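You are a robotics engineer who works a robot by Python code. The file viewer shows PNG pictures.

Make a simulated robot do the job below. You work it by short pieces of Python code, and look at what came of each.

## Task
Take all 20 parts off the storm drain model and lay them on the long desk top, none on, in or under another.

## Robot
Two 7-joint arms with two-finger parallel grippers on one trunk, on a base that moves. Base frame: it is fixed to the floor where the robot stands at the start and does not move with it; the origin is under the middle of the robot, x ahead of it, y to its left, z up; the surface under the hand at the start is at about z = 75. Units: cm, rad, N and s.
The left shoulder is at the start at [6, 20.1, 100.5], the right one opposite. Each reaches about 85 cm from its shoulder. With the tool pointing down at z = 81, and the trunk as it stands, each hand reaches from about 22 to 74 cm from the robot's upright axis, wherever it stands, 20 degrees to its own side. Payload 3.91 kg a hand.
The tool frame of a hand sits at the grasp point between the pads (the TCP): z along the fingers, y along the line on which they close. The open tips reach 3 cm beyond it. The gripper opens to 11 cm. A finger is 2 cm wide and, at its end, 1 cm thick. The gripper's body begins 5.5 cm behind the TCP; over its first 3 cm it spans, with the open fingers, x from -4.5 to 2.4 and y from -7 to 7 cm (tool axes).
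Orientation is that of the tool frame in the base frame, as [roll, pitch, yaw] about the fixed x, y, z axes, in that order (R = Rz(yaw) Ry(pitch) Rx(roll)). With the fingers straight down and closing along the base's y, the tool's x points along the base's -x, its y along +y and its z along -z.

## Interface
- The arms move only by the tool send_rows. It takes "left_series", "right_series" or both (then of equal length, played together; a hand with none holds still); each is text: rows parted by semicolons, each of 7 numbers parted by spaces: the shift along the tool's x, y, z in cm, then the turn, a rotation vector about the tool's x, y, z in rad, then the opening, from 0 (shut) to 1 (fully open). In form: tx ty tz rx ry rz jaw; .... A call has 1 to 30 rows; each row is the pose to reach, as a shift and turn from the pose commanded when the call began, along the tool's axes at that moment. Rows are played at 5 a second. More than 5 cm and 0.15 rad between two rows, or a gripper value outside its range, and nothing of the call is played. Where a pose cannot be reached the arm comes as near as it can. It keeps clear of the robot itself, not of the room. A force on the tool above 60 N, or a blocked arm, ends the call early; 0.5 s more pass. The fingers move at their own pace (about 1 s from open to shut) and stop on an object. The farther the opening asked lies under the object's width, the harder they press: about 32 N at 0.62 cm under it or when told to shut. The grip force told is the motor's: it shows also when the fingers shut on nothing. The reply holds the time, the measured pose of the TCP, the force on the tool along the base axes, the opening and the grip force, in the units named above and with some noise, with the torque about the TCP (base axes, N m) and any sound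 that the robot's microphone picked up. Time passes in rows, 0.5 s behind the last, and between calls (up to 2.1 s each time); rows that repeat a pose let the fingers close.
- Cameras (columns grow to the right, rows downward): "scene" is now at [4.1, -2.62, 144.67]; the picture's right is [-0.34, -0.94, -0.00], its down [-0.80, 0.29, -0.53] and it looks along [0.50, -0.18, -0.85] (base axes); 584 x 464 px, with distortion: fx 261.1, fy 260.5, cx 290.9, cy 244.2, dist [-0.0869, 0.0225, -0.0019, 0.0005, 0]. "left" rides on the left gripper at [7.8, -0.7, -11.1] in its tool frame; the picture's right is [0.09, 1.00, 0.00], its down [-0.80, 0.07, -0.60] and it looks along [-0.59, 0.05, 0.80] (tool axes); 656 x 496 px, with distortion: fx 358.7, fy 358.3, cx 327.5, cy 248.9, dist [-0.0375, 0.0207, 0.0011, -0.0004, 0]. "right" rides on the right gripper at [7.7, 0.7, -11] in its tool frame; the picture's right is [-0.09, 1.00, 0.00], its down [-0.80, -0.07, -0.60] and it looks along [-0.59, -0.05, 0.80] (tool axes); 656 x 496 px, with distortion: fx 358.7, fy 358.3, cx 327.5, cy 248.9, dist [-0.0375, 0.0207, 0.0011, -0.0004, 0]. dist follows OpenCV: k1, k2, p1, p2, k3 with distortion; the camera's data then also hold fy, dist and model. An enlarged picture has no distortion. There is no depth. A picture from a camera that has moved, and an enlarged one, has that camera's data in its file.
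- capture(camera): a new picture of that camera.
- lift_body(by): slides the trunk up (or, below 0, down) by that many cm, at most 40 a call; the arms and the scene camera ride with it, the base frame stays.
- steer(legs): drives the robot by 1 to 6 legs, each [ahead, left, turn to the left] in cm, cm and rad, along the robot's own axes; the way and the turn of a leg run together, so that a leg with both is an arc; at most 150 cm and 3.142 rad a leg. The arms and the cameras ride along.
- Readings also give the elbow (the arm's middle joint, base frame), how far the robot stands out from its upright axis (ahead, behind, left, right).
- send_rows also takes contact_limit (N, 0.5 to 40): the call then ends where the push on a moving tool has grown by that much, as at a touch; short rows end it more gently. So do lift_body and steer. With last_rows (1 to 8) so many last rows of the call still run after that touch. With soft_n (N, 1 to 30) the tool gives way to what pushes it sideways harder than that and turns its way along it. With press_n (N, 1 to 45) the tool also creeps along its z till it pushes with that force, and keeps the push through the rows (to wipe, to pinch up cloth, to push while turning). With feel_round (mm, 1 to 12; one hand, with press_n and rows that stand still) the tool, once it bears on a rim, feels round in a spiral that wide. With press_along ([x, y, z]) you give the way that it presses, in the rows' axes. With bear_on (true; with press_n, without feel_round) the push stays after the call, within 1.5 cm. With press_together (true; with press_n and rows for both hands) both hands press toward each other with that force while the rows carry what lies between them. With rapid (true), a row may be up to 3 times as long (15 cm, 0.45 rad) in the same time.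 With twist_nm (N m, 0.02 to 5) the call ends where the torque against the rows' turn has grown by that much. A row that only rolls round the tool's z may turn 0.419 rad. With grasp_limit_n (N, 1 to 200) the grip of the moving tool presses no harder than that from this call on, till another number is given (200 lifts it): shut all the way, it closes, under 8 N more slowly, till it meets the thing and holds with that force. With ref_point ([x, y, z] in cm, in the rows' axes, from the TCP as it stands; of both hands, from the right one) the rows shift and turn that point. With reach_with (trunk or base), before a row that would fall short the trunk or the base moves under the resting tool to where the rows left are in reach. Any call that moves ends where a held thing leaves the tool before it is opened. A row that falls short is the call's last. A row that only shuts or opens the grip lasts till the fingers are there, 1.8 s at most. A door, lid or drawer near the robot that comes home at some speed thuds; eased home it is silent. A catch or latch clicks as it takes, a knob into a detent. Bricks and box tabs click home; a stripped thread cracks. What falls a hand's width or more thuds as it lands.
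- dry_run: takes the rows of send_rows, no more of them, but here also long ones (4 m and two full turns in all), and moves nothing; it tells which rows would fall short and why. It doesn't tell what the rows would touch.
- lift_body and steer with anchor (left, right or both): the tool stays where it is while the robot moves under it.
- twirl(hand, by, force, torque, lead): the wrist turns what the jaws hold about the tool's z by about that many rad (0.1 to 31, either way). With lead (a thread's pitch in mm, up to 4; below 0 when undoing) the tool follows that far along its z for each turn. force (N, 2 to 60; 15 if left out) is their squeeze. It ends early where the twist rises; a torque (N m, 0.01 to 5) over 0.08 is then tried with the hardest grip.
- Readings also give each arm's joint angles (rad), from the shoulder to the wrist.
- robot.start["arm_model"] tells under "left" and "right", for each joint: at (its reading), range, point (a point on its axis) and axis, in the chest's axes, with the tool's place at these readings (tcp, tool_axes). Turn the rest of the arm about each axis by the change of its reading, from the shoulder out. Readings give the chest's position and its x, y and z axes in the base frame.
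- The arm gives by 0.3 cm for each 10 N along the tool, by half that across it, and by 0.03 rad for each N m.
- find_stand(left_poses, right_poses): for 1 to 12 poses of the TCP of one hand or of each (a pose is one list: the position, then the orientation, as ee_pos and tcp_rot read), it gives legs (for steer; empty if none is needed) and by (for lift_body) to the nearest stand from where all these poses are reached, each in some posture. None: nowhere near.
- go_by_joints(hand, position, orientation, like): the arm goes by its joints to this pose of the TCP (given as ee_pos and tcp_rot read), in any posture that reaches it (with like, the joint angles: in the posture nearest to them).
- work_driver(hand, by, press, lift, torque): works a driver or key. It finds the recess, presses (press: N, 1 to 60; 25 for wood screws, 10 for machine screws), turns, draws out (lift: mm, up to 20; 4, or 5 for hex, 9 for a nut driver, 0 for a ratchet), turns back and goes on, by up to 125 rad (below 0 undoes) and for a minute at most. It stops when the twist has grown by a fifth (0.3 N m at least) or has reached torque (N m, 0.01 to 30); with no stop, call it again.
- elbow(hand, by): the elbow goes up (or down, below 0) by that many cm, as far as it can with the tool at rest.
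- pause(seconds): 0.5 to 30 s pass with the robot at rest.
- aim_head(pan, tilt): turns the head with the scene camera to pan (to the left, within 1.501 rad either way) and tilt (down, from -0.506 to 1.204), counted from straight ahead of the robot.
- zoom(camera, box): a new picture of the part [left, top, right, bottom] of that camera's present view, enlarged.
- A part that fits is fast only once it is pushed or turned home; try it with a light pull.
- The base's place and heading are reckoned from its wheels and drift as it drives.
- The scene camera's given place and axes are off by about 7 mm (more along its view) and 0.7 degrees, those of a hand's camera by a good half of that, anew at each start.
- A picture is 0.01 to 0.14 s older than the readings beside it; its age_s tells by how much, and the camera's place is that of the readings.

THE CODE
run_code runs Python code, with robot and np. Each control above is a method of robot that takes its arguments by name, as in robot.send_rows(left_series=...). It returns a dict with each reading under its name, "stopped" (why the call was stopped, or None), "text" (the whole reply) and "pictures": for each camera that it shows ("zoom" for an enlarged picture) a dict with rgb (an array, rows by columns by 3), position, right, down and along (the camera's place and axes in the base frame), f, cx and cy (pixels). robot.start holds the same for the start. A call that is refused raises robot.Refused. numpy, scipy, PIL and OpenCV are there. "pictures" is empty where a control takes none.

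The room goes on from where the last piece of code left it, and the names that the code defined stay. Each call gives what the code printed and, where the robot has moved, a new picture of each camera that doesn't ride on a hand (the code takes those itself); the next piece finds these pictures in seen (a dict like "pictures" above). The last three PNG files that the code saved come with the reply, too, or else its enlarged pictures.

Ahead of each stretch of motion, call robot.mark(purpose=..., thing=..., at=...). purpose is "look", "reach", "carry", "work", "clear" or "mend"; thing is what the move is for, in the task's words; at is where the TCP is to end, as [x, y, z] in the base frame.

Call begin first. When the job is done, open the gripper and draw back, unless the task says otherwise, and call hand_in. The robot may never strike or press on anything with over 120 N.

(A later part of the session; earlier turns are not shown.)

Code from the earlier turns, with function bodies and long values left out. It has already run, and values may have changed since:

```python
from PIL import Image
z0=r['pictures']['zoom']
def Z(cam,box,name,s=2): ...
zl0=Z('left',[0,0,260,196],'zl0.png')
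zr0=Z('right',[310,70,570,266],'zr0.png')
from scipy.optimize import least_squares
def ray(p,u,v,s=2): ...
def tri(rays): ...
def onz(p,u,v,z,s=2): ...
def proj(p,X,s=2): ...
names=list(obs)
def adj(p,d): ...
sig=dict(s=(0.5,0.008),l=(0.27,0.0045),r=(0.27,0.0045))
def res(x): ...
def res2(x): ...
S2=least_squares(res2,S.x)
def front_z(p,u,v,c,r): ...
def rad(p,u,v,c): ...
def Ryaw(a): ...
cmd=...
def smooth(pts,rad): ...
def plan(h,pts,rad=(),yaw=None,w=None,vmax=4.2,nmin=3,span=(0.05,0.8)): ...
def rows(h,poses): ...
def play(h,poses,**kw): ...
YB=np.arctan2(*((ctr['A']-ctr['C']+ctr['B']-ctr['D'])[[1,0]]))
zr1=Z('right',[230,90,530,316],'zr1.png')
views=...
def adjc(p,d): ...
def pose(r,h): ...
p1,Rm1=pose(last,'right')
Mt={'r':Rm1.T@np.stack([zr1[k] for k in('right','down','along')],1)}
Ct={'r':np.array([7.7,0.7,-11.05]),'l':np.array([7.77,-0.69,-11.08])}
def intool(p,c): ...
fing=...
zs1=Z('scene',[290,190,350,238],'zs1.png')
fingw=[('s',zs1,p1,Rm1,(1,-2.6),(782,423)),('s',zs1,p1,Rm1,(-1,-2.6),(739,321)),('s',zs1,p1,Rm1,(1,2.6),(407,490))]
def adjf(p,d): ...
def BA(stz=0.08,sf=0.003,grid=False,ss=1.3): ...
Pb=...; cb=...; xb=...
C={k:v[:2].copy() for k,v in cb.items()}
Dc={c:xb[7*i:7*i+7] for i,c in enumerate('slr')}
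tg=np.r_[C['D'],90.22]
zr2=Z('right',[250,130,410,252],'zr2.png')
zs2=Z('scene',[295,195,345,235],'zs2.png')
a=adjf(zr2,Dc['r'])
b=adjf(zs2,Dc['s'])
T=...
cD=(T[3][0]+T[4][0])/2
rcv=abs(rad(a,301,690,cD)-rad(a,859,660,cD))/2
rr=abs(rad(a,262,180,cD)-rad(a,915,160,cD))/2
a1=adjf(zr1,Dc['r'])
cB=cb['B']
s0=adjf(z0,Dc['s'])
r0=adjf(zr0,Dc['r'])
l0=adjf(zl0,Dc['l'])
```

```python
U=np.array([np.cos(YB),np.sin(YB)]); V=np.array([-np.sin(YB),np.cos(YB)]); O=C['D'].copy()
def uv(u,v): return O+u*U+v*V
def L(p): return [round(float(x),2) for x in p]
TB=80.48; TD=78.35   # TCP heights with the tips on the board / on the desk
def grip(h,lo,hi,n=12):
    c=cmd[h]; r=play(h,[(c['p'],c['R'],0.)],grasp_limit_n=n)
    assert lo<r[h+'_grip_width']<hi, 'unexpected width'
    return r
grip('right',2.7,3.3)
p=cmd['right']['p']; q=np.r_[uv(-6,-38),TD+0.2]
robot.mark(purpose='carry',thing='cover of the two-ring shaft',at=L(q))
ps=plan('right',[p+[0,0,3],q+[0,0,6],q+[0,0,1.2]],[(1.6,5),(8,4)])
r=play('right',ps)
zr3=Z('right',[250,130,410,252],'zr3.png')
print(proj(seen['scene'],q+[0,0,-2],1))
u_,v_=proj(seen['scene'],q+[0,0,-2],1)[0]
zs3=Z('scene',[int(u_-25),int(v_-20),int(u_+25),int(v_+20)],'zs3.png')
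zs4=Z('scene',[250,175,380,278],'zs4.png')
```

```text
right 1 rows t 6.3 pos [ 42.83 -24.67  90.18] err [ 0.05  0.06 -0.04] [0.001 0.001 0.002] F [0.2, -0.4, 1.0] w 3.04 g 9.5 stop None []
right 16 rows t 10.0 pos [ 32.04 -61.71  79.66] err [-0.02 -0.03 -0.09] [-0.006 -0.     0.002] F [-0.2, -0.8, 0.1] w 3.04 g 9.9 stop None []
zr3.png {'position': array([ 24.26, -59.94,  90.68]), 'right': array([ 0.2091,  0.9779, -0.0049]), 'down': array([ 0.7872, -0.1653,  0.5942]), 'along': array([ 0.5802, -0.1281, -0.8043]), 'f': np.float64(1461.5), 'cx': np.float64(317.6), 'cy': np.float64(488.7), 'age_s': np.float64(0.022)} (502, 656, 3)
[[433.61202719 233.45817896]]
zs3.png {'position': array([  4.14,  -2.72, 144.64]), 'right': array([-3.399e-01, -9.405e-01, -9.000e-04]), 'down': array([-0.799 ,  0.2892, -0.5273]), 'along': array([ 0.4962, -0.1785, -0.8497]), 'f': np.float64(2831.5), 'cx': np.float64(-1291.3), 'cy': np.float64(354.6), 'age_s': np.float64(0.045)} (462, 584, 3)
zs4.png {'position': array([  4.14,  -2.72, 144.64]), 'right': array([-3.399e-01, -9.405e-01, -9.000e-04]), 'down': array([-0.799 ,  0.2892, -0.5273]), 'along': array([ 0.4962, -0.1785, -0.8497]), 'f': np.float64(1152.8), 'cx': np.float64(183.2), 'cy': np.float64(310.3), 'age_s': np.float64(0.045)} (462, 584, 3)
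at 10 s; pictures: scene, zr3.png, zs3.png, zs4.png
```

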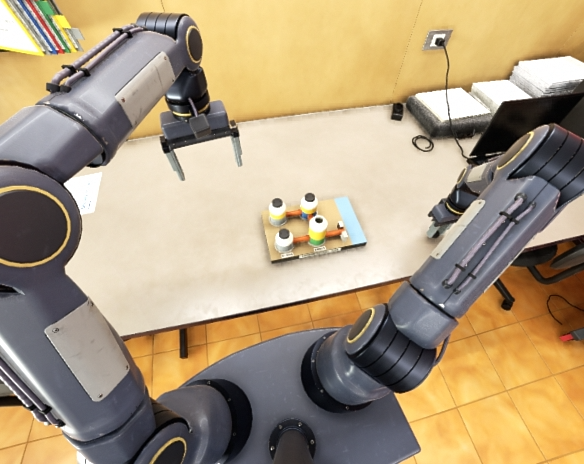

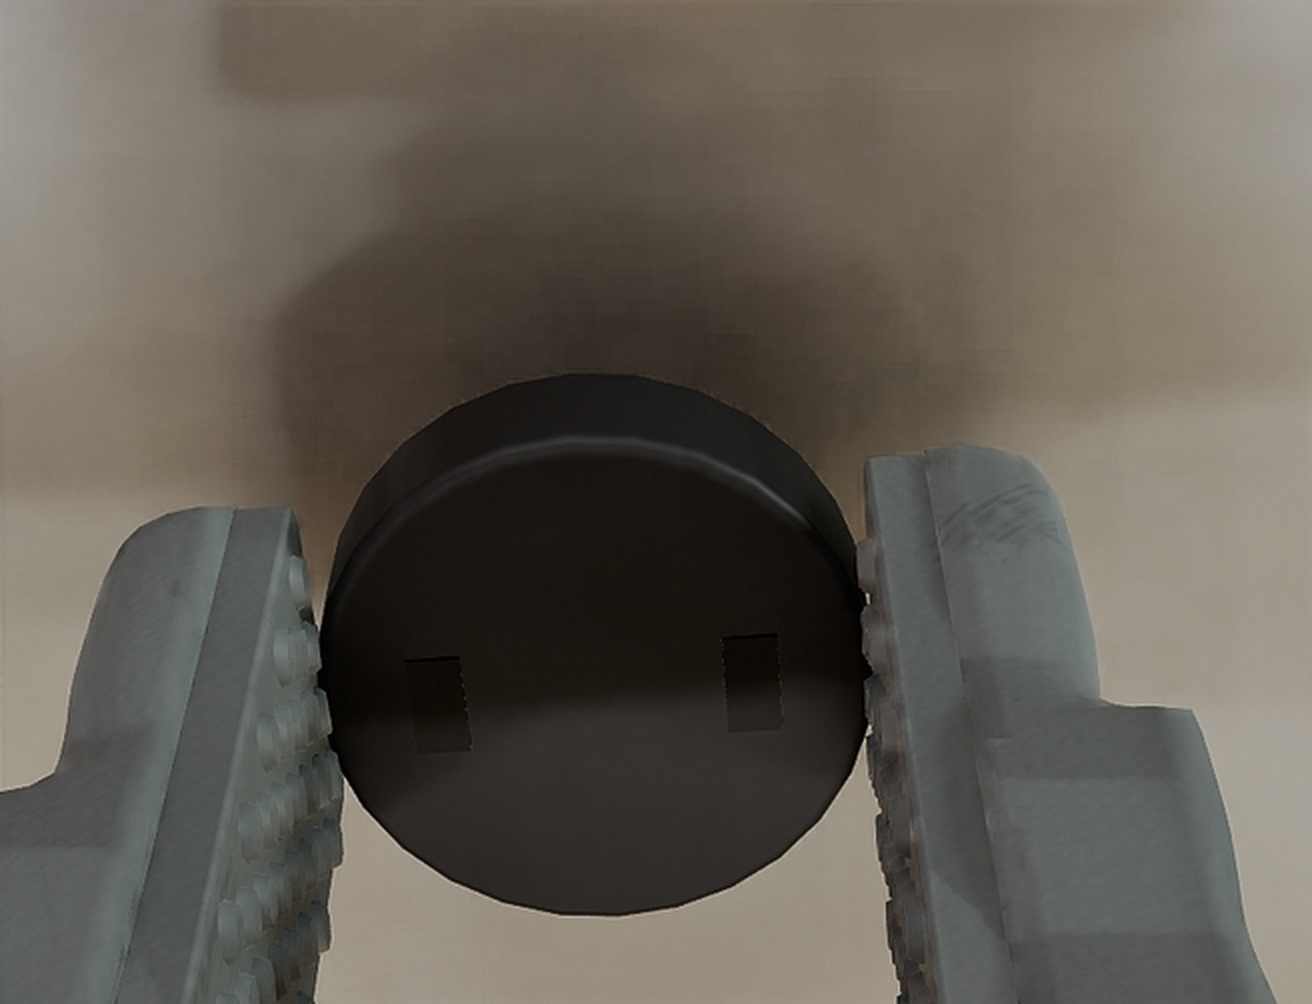

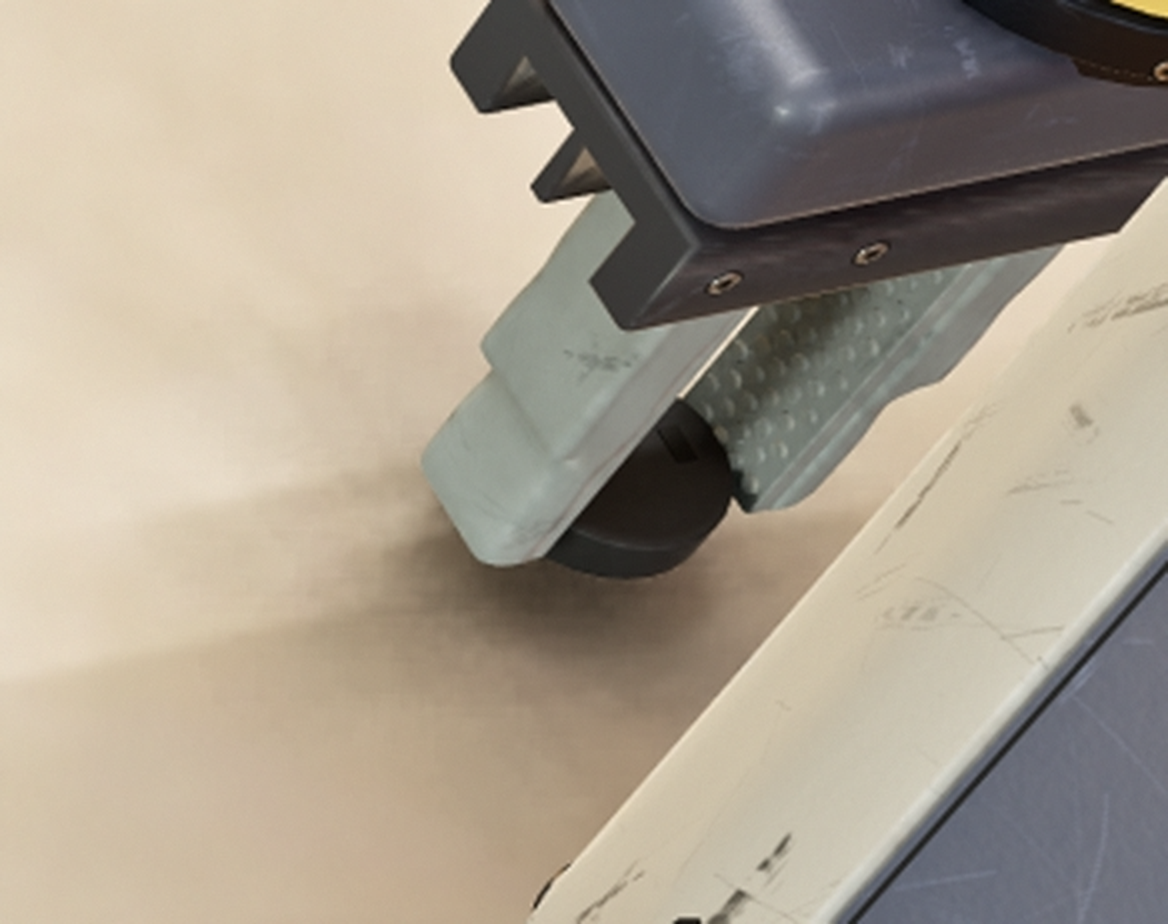

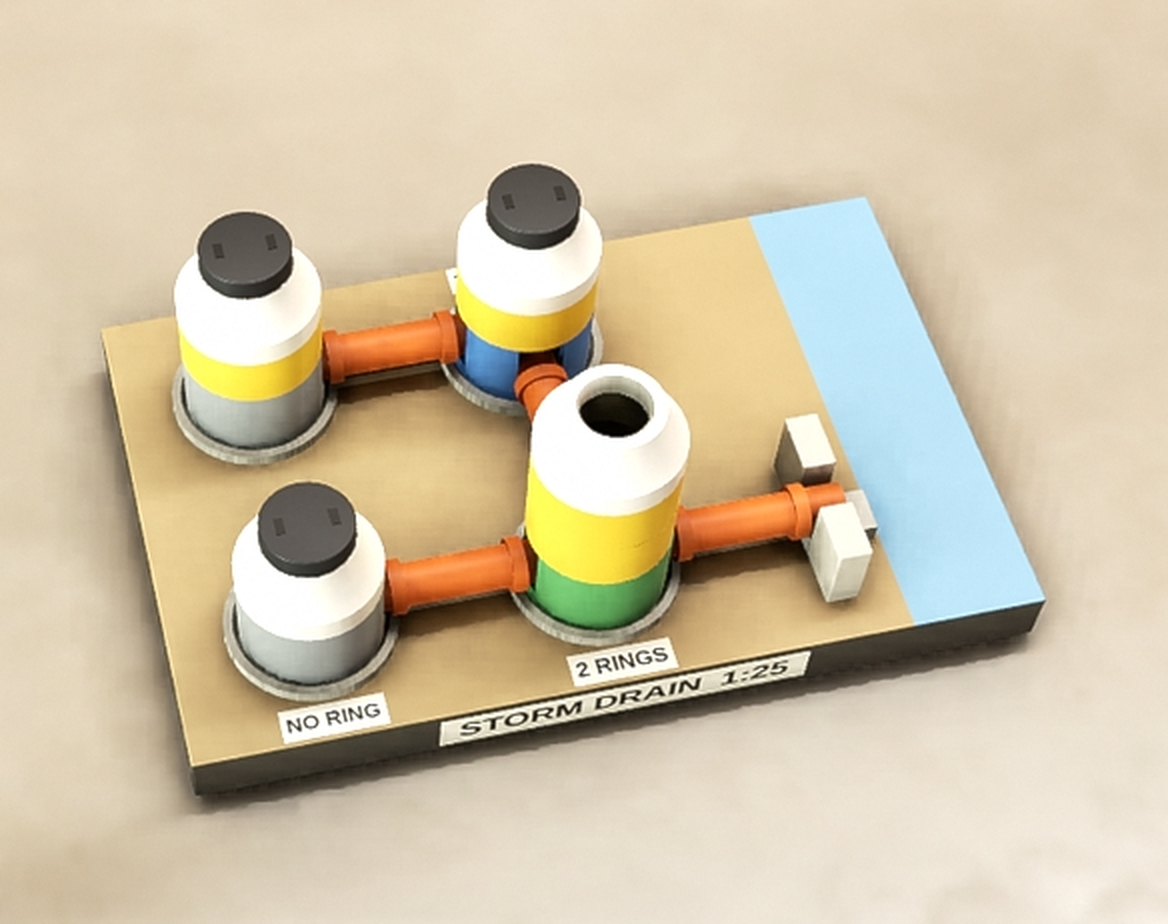

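```python
def touch(h,depth,step=0.2,lim=2.5):
    c=dict(cmd[h]); n=int(np.ceil(depth/step))
    ps=[(c['p']-[0,0,depth*(i+1)/n],c['R'],c['w']) for i in range(n)]
    try: r=play(h,ps,contact_limit=lim); print('no touch')
    except RuntimeError as e:
        r=last; cmd[h]['p']=np.r_[c['p'][:2],r[h+'_ee_pos'][2]]
    return r
r=touch('right',1.6); print(r['text'])
zr4=Z('right',[250,130,410,252],'zr4.png',1)
```

```text
right 8 rows t 11.6 pos [ 32.11 -61.61  78.97] err [0.05 0.07 0.82] [-0.006 -0.     0.002] F [0.1, 0.6, 0.6] w 3.04 g 9.3 stop stopped in row 6 (right hand): the force on the tool changed by as much as was asked; the commanded pose now lies on the row's line, as far along as the tool got []
clock: 11.6
left_ee_pos: [49.39, -1.0, 109.78]
left_tcp_rot: [3.139, -0.002, -3.141]
left_contact_force: [0.3, 0.2, -0.1]
left_ft_torque: [-0.01, 0.02, 0.01]
left_grip_width: 11.02
left_grasp_force: 0.0
left_joint angles: [-0.689, 0.705, -0.166, 1.031, -0.188, 1.6, 0.565]
left_elbow: [22.8, 15.92, 129.53]
right_ee_pos: [32.11, -61.61, 78.97]
right_tcp_rot: [-3.136, 0.001, 3.018]
right_contact_force: [0.1, 0.6, 0.6]
right_ft_torque: [0.0, -0.01, -0.01]
right_grip_width: 3.04
right_grasp_force: 9.3
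right_joint angles: [0.937, 0.604, -0.072, 1.452, -0.211, 0.796, -0.742]
right_elbow: [17.47, -44.04, 121.43]
right joints allow a turn about the tool's z of: [4.538, -2.618]
trunk travel left (down, up): [-44.9, 14.1]
robot x, y, heading: [-0.09, -0.2, 0.0]
stands out: [54.6, 28.7, 29.7, 67.4]
chest position: [0.21, -0.16, 100.54]
chest axes: [[1.0, 0.0, -0.0017], [0.0, 1.0, 0.0015], [0.0017, -0.0015, 1.0]]
head pan, tilt: [-0.347, 1.014]
stopped in row 6 (right hand): the force on the tool changed by as much as was asked; the commanded pose now lies on the row's line, as far along as the tool got
zr4.png {'position': array([ 24.28, -59.9 ,  90.06]), 'right': array([ 0.2097,  0.9777, -0.0055]), 'down': array([ 0.7864, -0.1652,  0.5952]), 'along': array([ 0.581 , -0.1291, -0.8036]), 'f': np.float64(1461.5), 'cx': np.float64(317.6), 'cy': np.float64(488.7), 'age_s': np.float64(0.046)} (502, 656, 3)
at 12 s; pictures: scene, zr4.png
```

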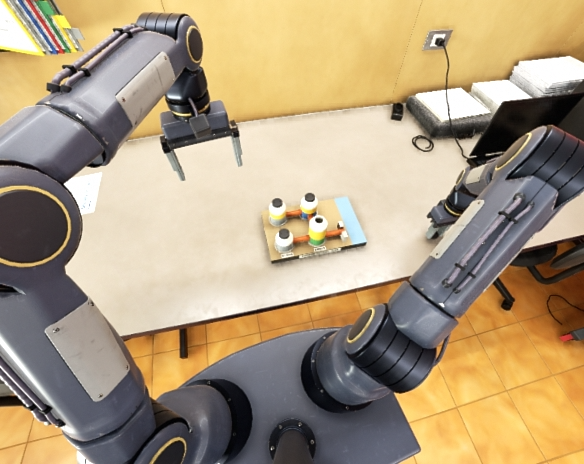

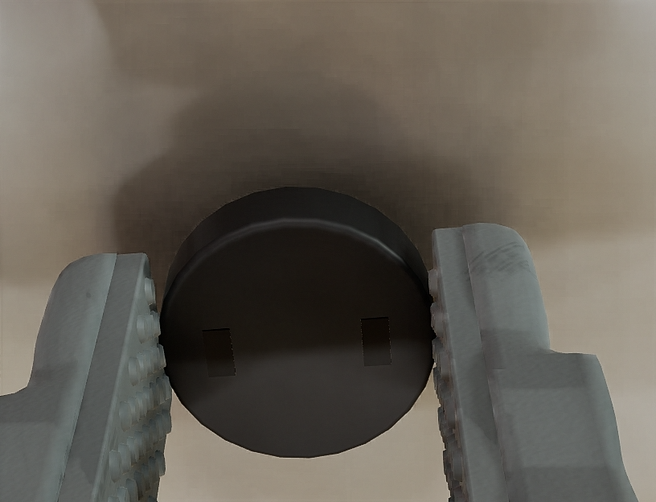

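```python
cmd['right']['p'][2]=79.03
obst={'A':[C['A'],2.6,88.76],'B':[C['B'],2.6,88.76],'C':[C['C'],2.6,86.78],'D':[C['D'],2.6,89.98],'wall':[uv(0,-8),3.2,83.9],'cover1':[uv(-6,-38),1.6,79.6]}
def clearance(h,ps,held=None,skip=()):
    """least gap between the fingers / held part and the things around, along the path"""
    c=cmd[h]; al=[(c['p'],c['R'],c['w'])]+list(ps); out={}
    for (p0,Ra,w0),(p1_,Rb,w1) in zip(al[:-1],al[1:]):
        for t in(.25,.5,.75,1):
            p=p0+(p1_-p0)*t; w=w0+(w1-w0)*t
            if held: w=2*held[0]
            pts=[p+Rb@np.array([x,s*(w/2+y),-z]) for x in(-1,0,1) for s in(-1,1) for y,z in((0,0),(1.1,0),(1.8,2))]
            pts+=[p+Rb@np.array([x,y,-8.5]) for x in(-4.5,0,2.4) for y in(-7,-3.5,0,3.5,7)]
            if held:
                rx=held[2] if len(held)>2 else held[0]
                pts+=[p+Rb@np.array([rx*np.cos(a),held[0]*np.sin(a),held[1]]) for a in np.arange(0,6.28,.3927)]
            pts=np.array(pts)
            for k,(xy,rr,top) in obst.items():
                if k in skip: continue
                d=np.hypot(np.maximum(np.linalg.norm(pts[:,:2]-xy,axis=1)-rr,0),np.maximum(pts[:,2]-top,0)).min(); out[k]=min(out.get(k,99),d)
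            if 'board' not in skip:
                a=(pts[:,:2]-O)@U-5; b=(pts[:,:2]-O)@V
                d=np.sqrt(np.maximum(abs(a)-9.6,0)**2+np.maximum(abs(b)-15.1,0)**2+np.maximum(pts[:,2]-TB,0)**2).min(); out['board']=min(out.get('board',99),d)
    o=sorted((round(float(v),1),k) for k,v in out.items()); print('  gaps',o[:4]); return o[0][0]
def clear(h,thing,w,up):
    c=dict(cmd[h]); e=c['p']+[0,0,up]
    robot.mark(purpose='clear',thing=thing,at=L(e))
    ps=[(c['p'],c['R'],w)]+[(p,R,w) for p,R,_ in plan(h,[e],nmin=2)]
    return play(h,ps)
def reach(h,thing,tg,w,over,yaw=None,via=None,viar=(5,5),rad=(5,2),skip=(),mingap=0.5,go=True):
    tg=np.array(tg,float); pts=[tg+[0,0,over],tg]; rr=[rad]
    if via is not None: pts=[np.array(via,float)]+pts; rr=[viar]+rr
    ps=plan(h,pts,rr,yaw=yaw,w=w,span=(0.0,0.68))
    g=clearance(h,ps,skip=skip); d=robot.dry_run(**{h+'_series':rows(h,ps)})['text']
    if not go:
        print(d); print(np.array([p for p,_,_ in ps]).round(1).tolist()); return ps
    assert g>=mingap and 'every row' in d, d
    robot.mark(purpose='reach',thing=thing,at=L(tg))
    return play(h,ps)
clear('right','cover of the two-ring shaft',4.6,2.0)
p=cmd['right']['p']; tg=np.r_[C['B']+[0,-0.05],88.2]
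via=p+(tg-p)*0.55; via[2]=90.5
reach('right','cover of the blue shaft',tg,4.6,4.0,via=via,viar=(10,6),skip=('B','cover1'))
zr5=Z('right',[250,130,410,252],'zr5.png',1)
zs5=Z('scene',[285,180,335,220],'zs5.png',1)
```

```text
right 5 rows t 13.4 pos [ 31.98 -61.5   81.05] err [-0.08  0.18  0.02] [-0.004 -0.001  0.002] F [0.0, 0.4, 0.2] w 4.56 g 0.1 stop None []
  gaps [(3.6, 'A'), (4.7, 'D'), (6.6, 'wall'), (7.7, 'board')]
right 16 rows t 17.1 pos [ 52.56 -26.08  88.22] err [-0.1   0.02  0.02] [ 0.001 -0.001  0.003] F [0.1, -0.5, -0.4] w 4.56 g 0.0 stop None []
zr5.png {'position': array([ 44.95, -24.34,  99.32]), 'right': array([2.102e-01, 9.777e-01, 8.000e-04]), 'down': array([ 0.7865, -0.1696,  0.5939]), 'along': array([ 0.5808, -0.1243, -0.8045]), 'f': np.float64(1461.5), 'cx': np.float64(317.6), 'cy': np.float64(488.7), 'age_s': np.float64(0.045)} (502, 656, 3)
zs5.png {'position': array([  4.21,  -2.59, 144.64]), 'right': array([-3.398e-01, -9.405e-01,  1.000e-04]), 'down': array([-0.7992,  0.2887, -0.5272]), 'along': array([ 0.4958, -0.1792, -0.8498]), 'f': np.float64(2982.0), 'cx': np.float64(71.9), 'cy': np.float64(739.4), 'age_s': np.float64(0.034)} (462, 584, 3)
at 17 s; pictures: scene, zr5.png, zs5.png
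```

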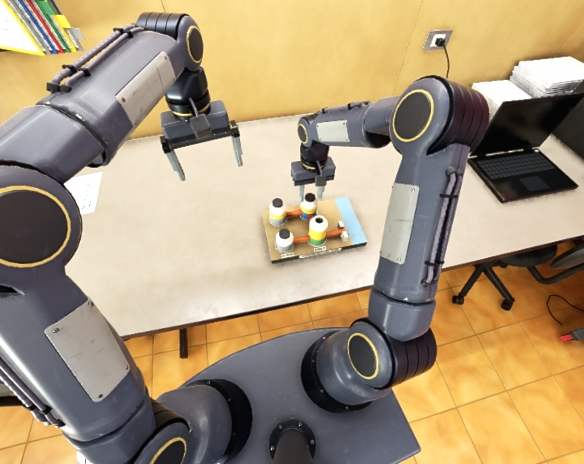

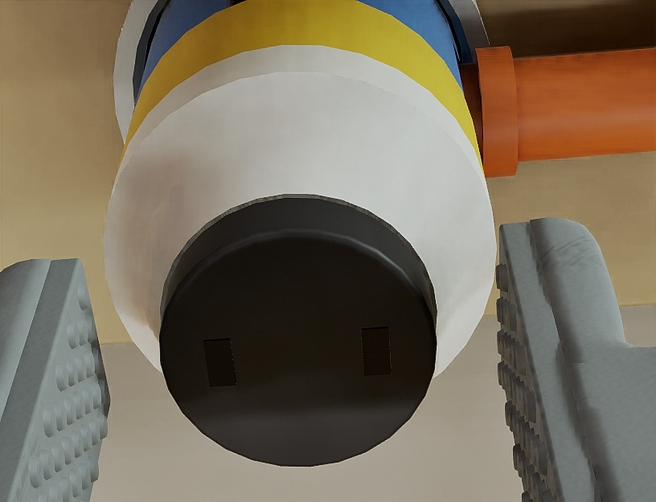

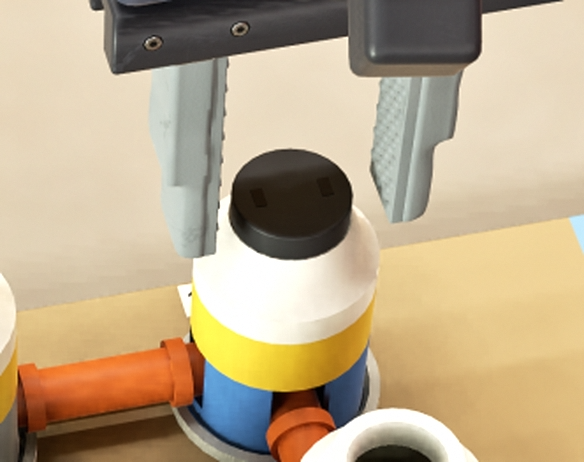

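```python
def carry(h,thing,q,held,lift=3.2,over=5,yaw=None,skip=(),short=0,r1=(1.8,5),r2=(7,3.5),mingap=0.5,go=True):
    p=cmd[h]['p']; q=np.array(q,float)
    ps=plan(h,[p+[0,0,lift],q+[0,0,over],q+[0,0,short]],[r1,r2],yaw=yaw,span=(0.2,0.85))
    g=clearance(h,ps,held=held,skip=skip); d=robot.dry_run(**{h+'_series':rows(h,ps)})['text']
    if not go:
        print(d); print(np.array([p for p,_,_ in ps]).round(1).tolist()); return ps
    assert g>=mingap and 'every row' in d, d
    robot.mark(purpose='carry',thing=thing,at=L(q))
    return play(h,ps)
def Zq(cam,box):
    return robot.zoom(camera=cam, box=[int(b) for b in box])['pictures']['zoom']
def near(h,half=25):
    sc=robot.capture(camera='scene')['pictures']['scene']; u,v=proj(sc,cmd[h]['p']-[0,0,3],1)[0]
    return Zq('scene',[u-half,v-half*.8,u+half,v+half*.8])
def look(h,name):
    a=Zq(h,[228,105,428,257]); b=near(h); im=np.zeros((502,656+584,3),np.uint8); im[:a['rgb'].shape[0],:656]=a['rgb']; im[:b['rgb'].shape[0],656:]=b['rgb']
    Image.fromarray(im).save(name); return a,b
grip('right',2.8,3.2)
carry('right','cover of the blue shaft',np.r_[uv(1,-38),79.03],(1.55,0.65),skip=('B',))
look('right','a.png')
clear('right','cover of the blue shaft',4.6,2.0)
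obst['B'][2]=87.96; obst['cover2']=[uv(1,-38),1.6,79.6]
p=cmd['right']['p']; tg=np.r_[C['D'],87.78]
via=p+(tg-p)*0.55; via[2]=92
reach('right','cone of the two-ring shaft',tg,6.6,5.0,via=via,viar=(10,6),rad=(5,2.8),skip=('D','cover2'))
la,lb=look('right','b.png')
```

```text
right 1 rows t 19.2 pos [ 52.61 -26.01  88.29] err [-0.05  0.09  0.09] [0.004 0.001 0.003] F [0.1, -0.2, -0.2] w 3.06 g 10.1 stop None []
  gaps [(3.9, 'cover1'), (4.4, 'A'), (5.6, 'D'), (5.7, 'wall')]
right 16 rows t 22.7 pos [ 39.01 -62.48  78.94] err [ 0.    0.07 -0.09] [ 0.002 -0.001  0.001] F [-0.1, -0.2, 1.1] w 3.06 g 9.5 stop None []
right 5 rows t 24.4 pos [ 39.09 -62.48  81.01] err [ 0.08  0.07 -0.02] [ 0.002 -0.001  0.001] F [-1.0, -0.8, -1.1] w 4.56 g 0.1 stop None []
  gaps [(3.1, 'C'), (3.9, 'wall'), (4.9, 'cover1'), (6.9, 'B')]
right 15 rows t 27.8 pos [ 42.63 -24.65  87.66] err [-0.15  0.08 -0.12] [ 0.001 -0.003  0.001] F [0.0, 0.3, 0.7] w 6.7 g 0.0 stop None []
at 28 s; pictures: scene, a.png, b.png
```

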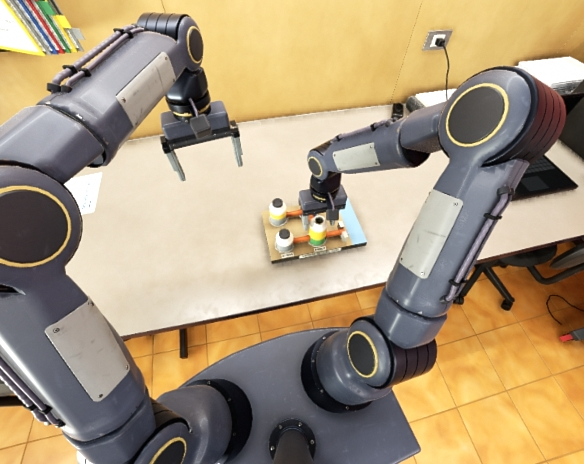

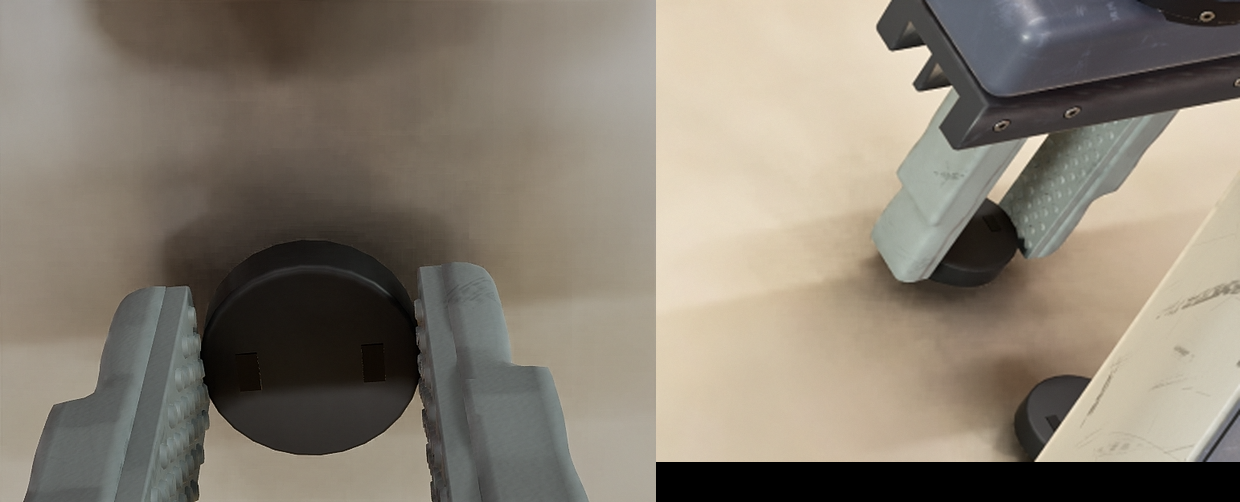

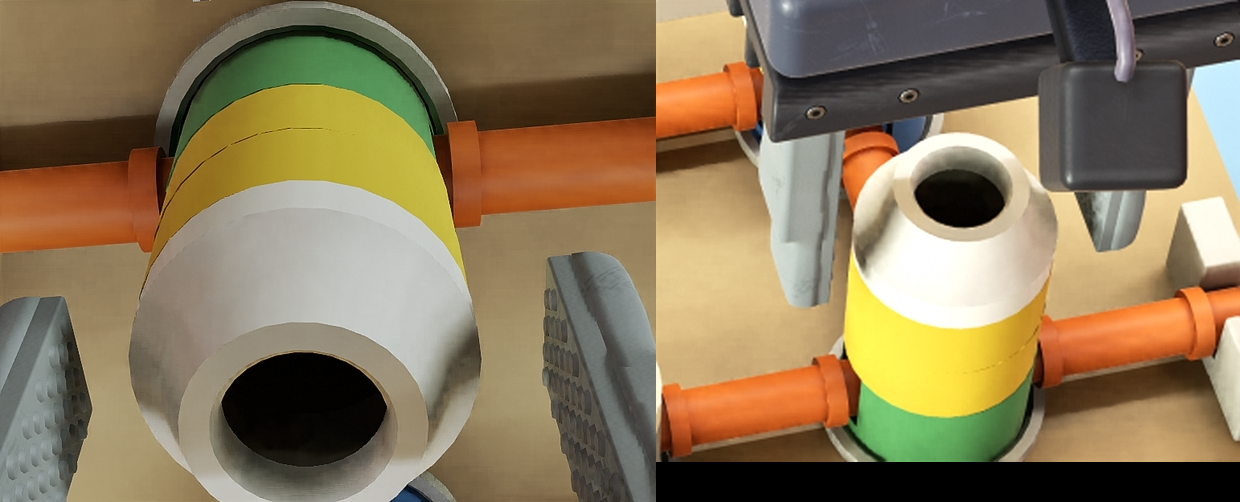

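```python
def tcp_from_cam(p,c):
    M=np.stack([p['right'],p['down'],p['along']],1); R=M@Mt[c].T; return p['position']-R@Ct[c]
for p in(zr1,zr2,zr4,zr5,la): print(tcp_from_cam(p,'r').round(2))
a=adjf(la,Dc['r']); b=adjf(lb,Dc['s'])
top=tri([ray(a,304,417,1),ray(b,304,186,1)]); print(top)
for u,v in(((64,297),(442,251)),((548,257),(174,303))): print(tri([ray(a,*u,1),ray(b,*v,1)]))
def fz(p,u,v,c,r): return front_z(p,(u+.5)*2-.5,(v+.5)*2-.5,c,r)
def rd(p,u,v,c): return rad(p,(u+.5)*2-.5,(v+.5)*2-.5,c)
cc=np.r_[C['D'],0]
r_=(rd(a,455,235,cc)-rd(a,153,250,cc))/2; print(r_)
print([round(fz(a,305,v,cc,r_),2) for v in(208,180,128,84)])
at=adjf(intool(la,'r'),Dc['r'])
for rr_ in(2.5,2.55,2.6):
    f=lambda x:[np.linalg.norm(onz(at,u,v,x[2],1)[:2]-x[:2])-rr_ for u,v in((307,208),(129,350),(482,345),(150,428),(463,420))]+[np.linalg.norm(onz(at,u,v,x[3],1)[:2]-x[:2])-rr_ for u,v in((305,180),)]
    print(rr_,least_squares(f,[0,0,3,3]).x.round(2))
```

```text
[ 43.4  -24.68  93.28]
[ 42.67 -24.72  90.24]
[ 31.83 -61.55  79.01]
[ 52.5  -25.93  88.26]
[ 42.61 -24.58  87.62]
(array([ 42.38082147, -24.48505429,  87.33502574]), [0.13, 0.13])
(array([ 40.82320357, -27.55399271,  85.47678531]), [0.05, 0.05])
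(array([ 41.91860367, -21.05471659,  84.9603898 ]), [0.0, 0.0])
2.474264546277251
[np.float64(85.27), np.float64(84.33), np.float64(82.32), np.float64(80.27)]
2.5 [-0.25 -0.07  2.46  3.36]
2.55 [-0.42 -0.09  2.75  3.67]
2.6 [-0.59 -0.11  3.04  3.97]
at 28 s; pictures: none, as the robot has not moved
```

```python
grip('right',4.6,5.3)
carry('right','cone of the two-ring shaft',np.r_[uv(-7,-30.5),79.0],(2.55,0.7),skip=('D',),short=0.6,r1=(1.8,5))
r=touch('right',1.2)
la,lb=look('right','a.png'); print(tcp_from_cam(la,'r'))
zs4=Z('scene',[250,175,380,278],'zs4.png',1)
```

```text
right 1 rows t 30.1 pos [ 42.58 -24.62  87.69] err [-0.2   0.11 -0.09] [ 0.004 -0.002  0.001] F [0.6, 1.0, 2.7] w 4.94 g 9.9 stop None []
  gaps [(2.2, 'cover1'), (3.3, 'wall'), (3.9, 'C'), (4.8, 'B')]
right 14 rows t 33.3 pos [ 31.94 -54.1   79.5 ] err [-0.07  0.01 -0.1 ] [-0.005 -0.001  0.001] F [0.3, 0.6, 0.0] w 4.94 g 8.8 stop None []
right 6 rows t 34.8 pos [ 31.99 -54.17  79.  ] err [-0.02 -0.06  0.6 ] [-0.003 -0.004  0.002] F [-0.1, -0.2, 1.1] w 4.94 g 9.1 stop stopped in row 5 (right hand): the force on the tool changed by as much as was asked; the commanded pose now lies on the row's line, as far along as the tool got []
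[ 31.92214807 -54.00132021  78.90106945]
zs4.png {'position': array([  4.13,  -2.68, 144.69]), 'right': array([-3.398e-01, -9.405e-01, -7.000e-04]), 'down': array([-0.7989,  0.289 , -0.5274]), 'along': array([ 0.4962, -0.1786, -0.8496]), 'f': np.float64(1152.8), 'cx': np.float64(183.2), 'cy': np.float64(310.3), 'age_s': np.float64(0.035)} (462, 584, 3)
at 35 s; pictures: scene, a.png, zs4.png
```

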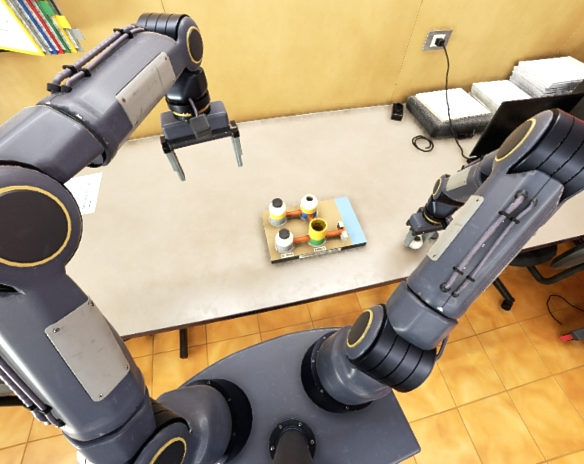

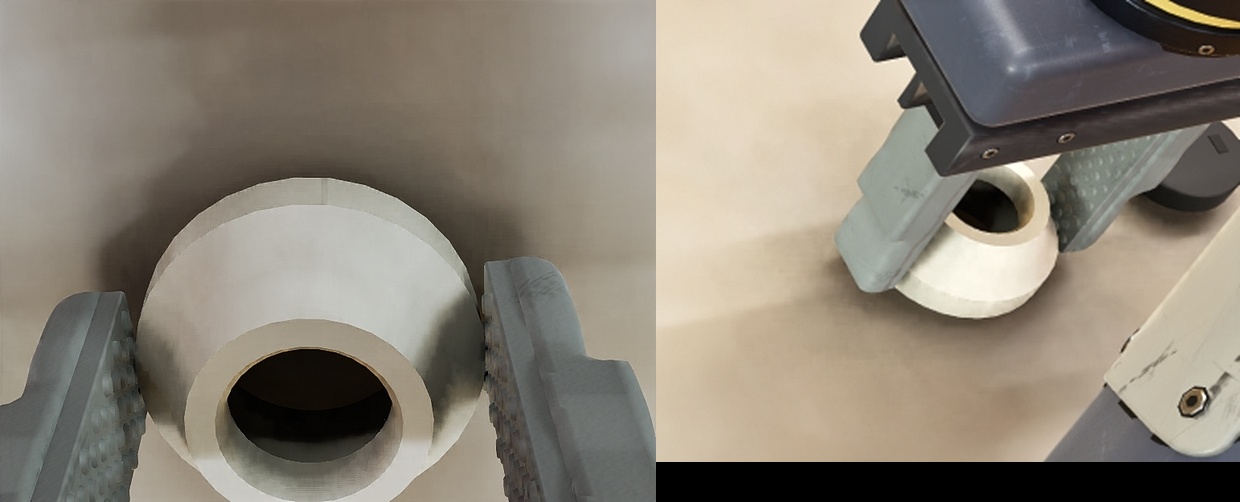

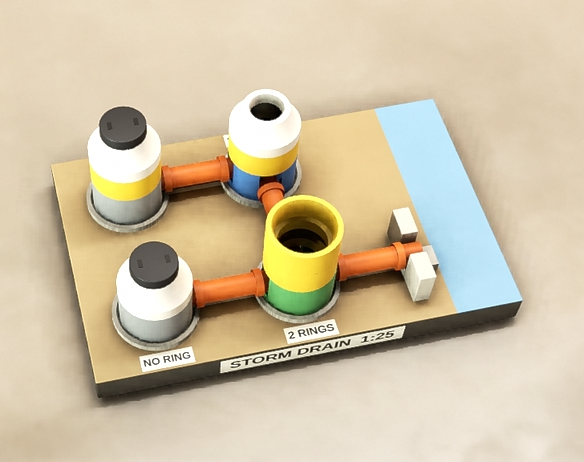

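```python
cmd['right']['p'][2]=78.97
def goto(h,thing,tg,w,skip,over=5.0,yaw=None,hv=None,f=0.5,rad=(5,2.8),**kw):
    p=cmd[h]['p']; tg=np.array(tg,float); via=p+(tg-p)*f; via[2]=hv if hv else tg[2]+over-0.7
    return reach(h,thing,tg,w,over,yaw=yaw,via=via,viar=(10,6),rad=rad,skip=skip,**kw)
clear('right','cone of the two-ring shaft',6.4,3.2)
obst['D'][2]=87.5; obst['cone1']=[uv(-7,-30.5),2.55,81.2]
goto('right','cone of the blue shaft',np.r_[C['B']+[0.1,-0.08],85.72],6.6,('B','cone1'))
la,lb=look('right','b.png'); print(tcp_from_cam(la,'r'))
```

```text
right 5 rows t 36.6 pos [ 31.9  -54.05  82.07] err [-0.11  0.06 -0.1 ] [-0.001 -0.002  0.003] F [0.3, 0.4, 0.5] w 6.46 g 0.1 stop None []
  gaps [(2.3, 'A'), (3.1, 'cover1'), (4.3, 'D'), (5.0, 'wall')]
right 14 rows t 39.8 pos [ 52.62 -26.02  85.74] err [-0.14  0.11  0.02] [-0.003 -0.002  0.002] F [0.2, -0.3, -0.4] w 6.46 g 0.1 stop None []
[ 52.64688982 -26.03098389  85.7118826 ]
at 40 s; pictures: scene, b.png
```

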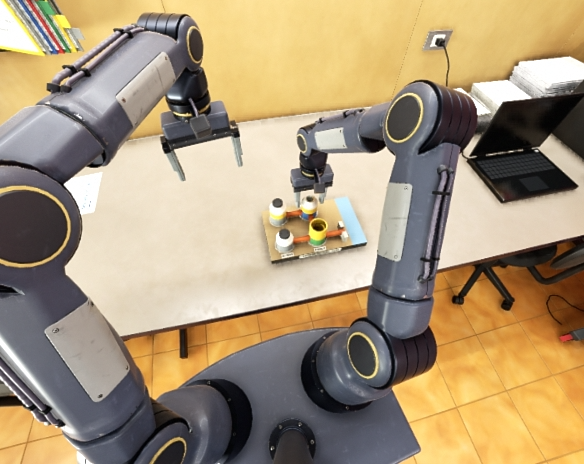

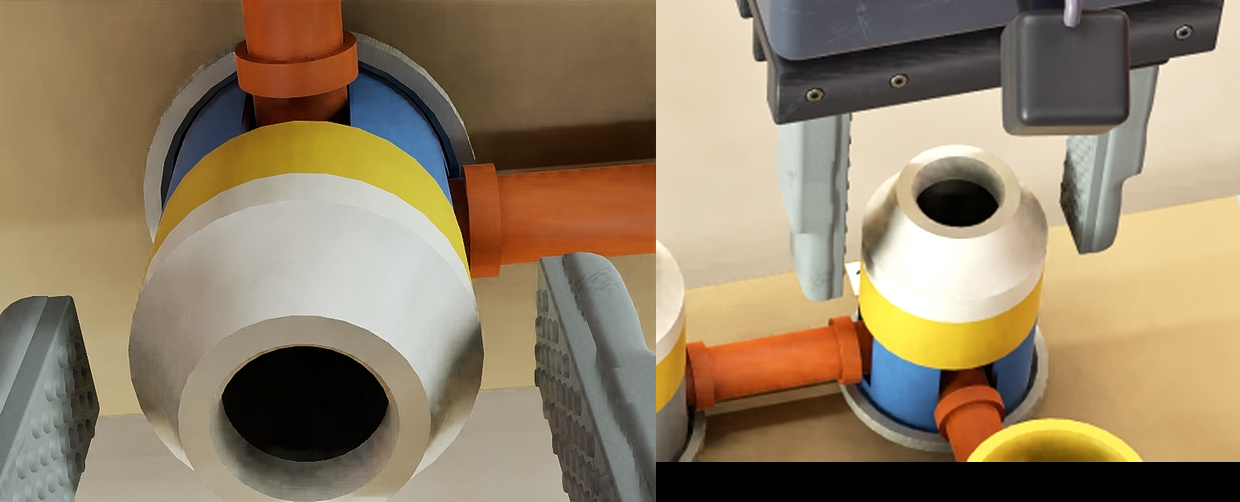

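```python
cmd['right']['p']+=[-0.1,0.08,0]   # book-keeping: the steady offset seen in the readings
grip('right',4.7,5.2)
carry('right','cone of the blue shaft',np.r_[uv(1,-30.5),79.03],(2.55,0.7),skip=('B',))
look('right','a.png')
clear('right','cone of the blue shaft',6.5,3.2)
obst['B'][2]=85.5; obst['cone2']=[uv(1,-30.5),2.55,81.2]
goto('right','upper ring of the two-ring shaft',np.r_[C['D'],86.2],6.5,('D','cone2'),over=4.2,rad=(5,2.4))
look('right','b.png')
grip('right',4.7,5.2)
carry('right','upper ring of the two-ring shaft',np.r_[uv(9,-30.5),79.5],(2.55,1.1),skip=('D',),short=0.5)
touch('right',1.1)
la,lb=look('right','c.png'); print(tcp_from_cam(la,'r'))
```

```text
right 1 rows t 41.7 pos [ 52.75 -26.09  85.63] err [ 0.09 -0.04 -0.09] [ 0.002 -0.     0.003] F [-0.3, -0.5, 0.3] w 4.94 g 9.6 stop None []
  gaps [(2.1, 'cover2'), (2.9, 'cone1'), (3.0, 'A'), (3.0, 'wall')]
right 14 rows t 45.0 pos [ 39.95 -55.13  78.95] err [ 0.   -0.02 -0.08] [-0.004 -0.001 -0.   ] F [-0.2, -0.2, -0.9] w 4.94 g 9.8 stop None []
right 5 rows t 46.8 pos [ 40.06 -55.14  82.13] err [ 0.11 -0.03 -0.1 ] [-0.004 -0.003 -0.   ] F [0.3, -0.4, -0.3] w 6.55 g 0.0 stop None []
  gaps [(2.3, 'wall'), (2.7, 'C'), (3.2, 'cover2'), (4.9, 'cone1')]
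right 13 rows t 49.8 pos [ 42.78 -24.59  86.12] err [ 0.    0.14 -0.08] [-0.004 -0.001 -0.   ] F [-1.1, 0.2, 0.7] w 6.55 g 0.0 stop None []
right 1 rows t 51.9 pos [ 42.78 -24.73  86.28] err [ 0.   -0.    0.08] [-0.002 -0.001 -0.   ] F [0.2, -0.6, 1.3] w 4.92 g 9.9 stop None []
  gaps [(2.4, 'wall'), (2.8, 'cone2'), (3.4, 'C'), (4.8, 'B')]
right 14 rows t 55.3 pos [ 47.91 -56.14  79.91] err [ 0.02 -0.03 -0.09] [-0.002 -0.002  0.001] F [-0.8, -0.4, 0.0] w 4.92 g 9.1 stop None []
right 6 rows t 56.9 pos [ 47.88 -56.15  79.45] err [-0.01 -0.04  0.55] [ 0.001  0.004 -0.   ] F [0.2, -0.4, 1.1] w 4.92 g 9.5 stop stopped in row 6 (right hand): the force on the tool changed by as much as was asked; the commanded pose now lies on the row's line, as far along as the tool got []
[ 47.88162604 -56.10118622  79.29566457]
at 57 s; pictures: scene, a.png, b.png, c.png
```

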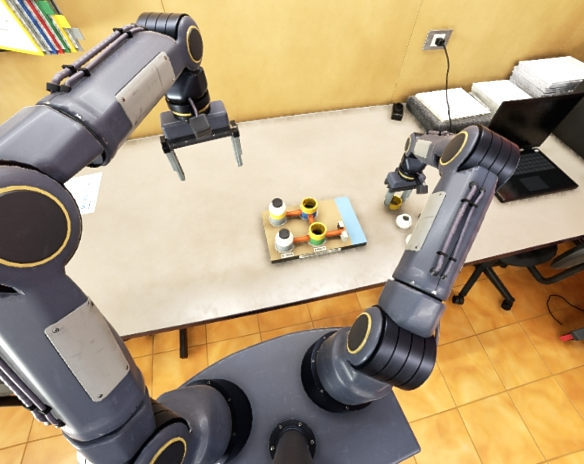

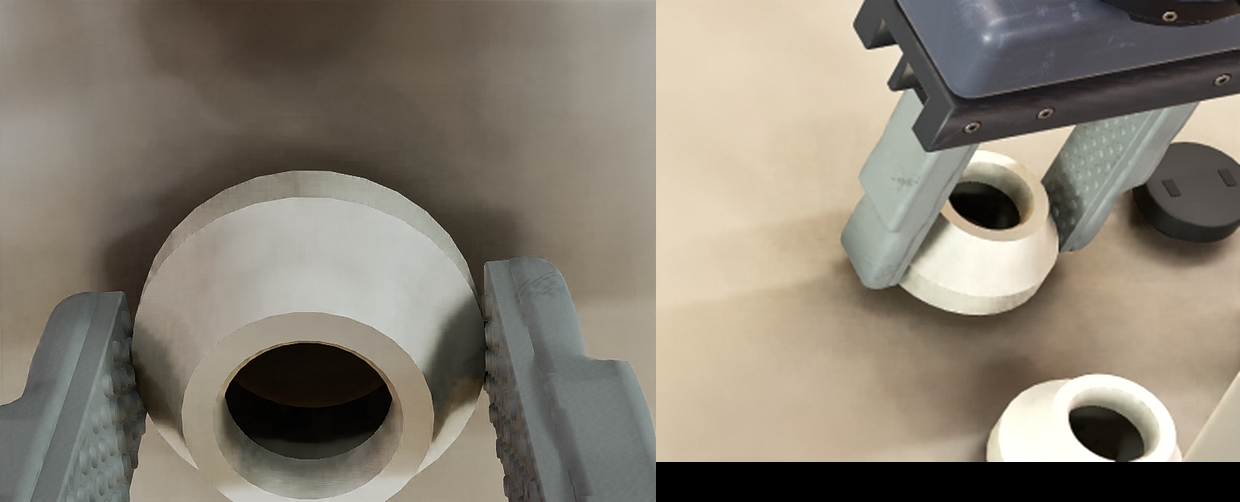

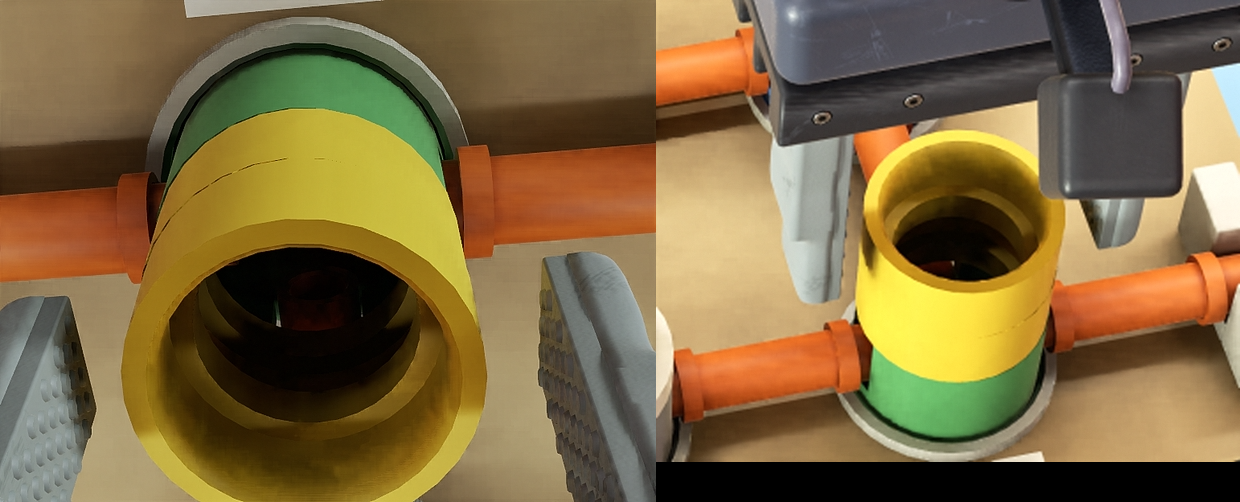

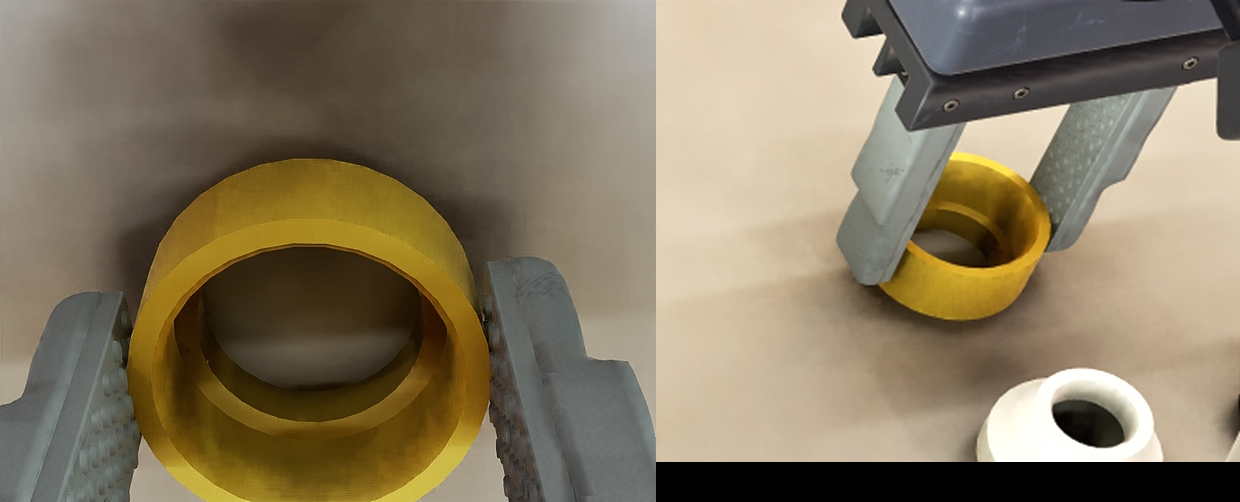

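```python
cmd['right']['p'][2]=79.40
clear('right','upper ring of the two-ring shaft',6.5,2.6)
obst['D'][2]=85.5; obst['ring1']=[uv(9,-30.5),2.55,80.8]
goto('right','lower ring of the two-ring shaft',np.r_[C['D'],84.2],6.5,('D','ring1'),over=4.2,rad=(5,2.4),f=0.42)
grip('right',4.7,5.2)
carry('right','lower ring of the two-ring shaft',np.r_[uv(-7,-21.5),79.48],(2.55,1.1),skip=('D',),lift=3.8,over=7,r1=(2.4,4),r2=(7,5),mingap=1)
look('right','a.png')
clear('right','lower ring of the two-ring shaft',6.5,2.6)
obst['D'][2]=83.5; obst['ring2']=[uv(-7,-21.5),2.55,80.8]
goto('right','ring of the blue shaft',np.r_[C['B'],84.2],6.5,('B','ring2'),over=4.2,rad=(5,2.4),f=0.3,mingap=1)
look('right','b.png')
grip('right',4.7,5.2)
carry('right','ring of the blue shaft',np.r_[uv(1,-21.5),79.48],(2.55,1.1),skip=('B',),lift=3.5,over=6,r1=(2.2,4),r2=(7,4),mingap=1)
look('right','a.png')
clear('right','ring of the blue shaft',6.5,2.6)
obst['B'][2]=83.5; obst['ring3']=[uv(1,-21.5),2.55,80.8]
zs6=Z('scene',[262,190,362,270],'zs6.png')
```

```text
right 5 rows t 58.6 pos [ 47.89 -55.99  81.95] err [ 0.    0.12 -0.05] [0.004 0.001 0.001] F [0.2, -0.8, -1.2] w 6.54 g 0.0 stop None []
  gaps [(0.5, 'wall'), (2.3, 'C'), (3.7, 'board'), (4.2, 'cone2')]
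right 13 rows t 61.7 pos [ 42.81 -24.55  84.08] err [ 0.03  0.18 -0.12] [0.001 0.002 0.002] F [0.4, 0.3, -0.4] w 6.54 g 0.1 stop None []
right 1 rows t 64.1 pos [ 42.79 -24.56  84.05] err [ 0.01  0.17 -0.15] [ 0.001 -0.003  0.001] F [-0.6, 0.3, 0.6] w 4.96 g 9.8 stop None []
  gaps [(1.2, 'wall'), (2.1, 'cone1'), (2.7, 'board'), (3.0, 'C')]
right 12 rows t 67.1 pos [ 33.38 -45.23  79.39] err [ 0.24 -0.05 -0.09] [-0.     0.004  0.001] F [1.1, -0.1, -0.1] w 4.96 g 9.1 stop None []
right 5 rows t 68.8 pos [ 33.31 -45.09  82.07] err [ 0.17  0.09 -0.01] [-0.     0.003  0.001] F [-0.1, 0.3, 0.4] w 6.55 g 0.0 stop None []
  gaps [(2.3, 'A'), (2.3, 'wall'), (2.4, 'cone1'), (2.7, 'board')]
right 12 rows t 71.5 pos [ 52.7  -26.02  84.03] err [ 0.04  0.03 -0.17] [-0.     0.003  0.001] F [0.0, 0.2, -0.3] w 6.55 g 0.1 stop None []
right 1 rows t 73.6 pos [ 52.74 -26.03  84.08] err [ 0.08  0.02 -0.12] [0.001 0.003 0.001] F [0.0, 0.1, 1.0] w 4.94 g 10.0 stop None []
  gaps [(1.6, 'wall'), (2.1, 'cone2'), (2.3, 'board'), (2.9, 'ring2')]
right 12 rows t 76.6 pos [ 41.03 -46.24  79.44] err [-0.05 -0.06 -0.04] [0.001 0.003 0.001] F [0.5, -0.8, -0.1] w 4.94 g 9.9 stop None []
right 5 rows t 78.4 pos [ 41.07 -46.33  81.98] err [-0.01 -0.15 -0.1 ] [0.001 0.004 0.001] F [0.3, -0.2, 0.5] w 6.53 g 0.1 stop None []
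zs6.png {'position': array([  4.16,  -2.66, 144.67]), 'right': array([-3.398e-01, -9.405e-01, -5.000e-04]), 'down': array([-0.7991,  0.289 , -0.5273]), 'along': array([ 0.496 , -0.1788, -0.8497]), 'f': np.float64(1491.0), 'cx': np.float64(169.8), 'cy': np.float64(312.7), 'age_s': np.float64(0.027)} (462, 584, 3)
at 78 s; pictures: scene, b.png, a.png, zs6.png
```

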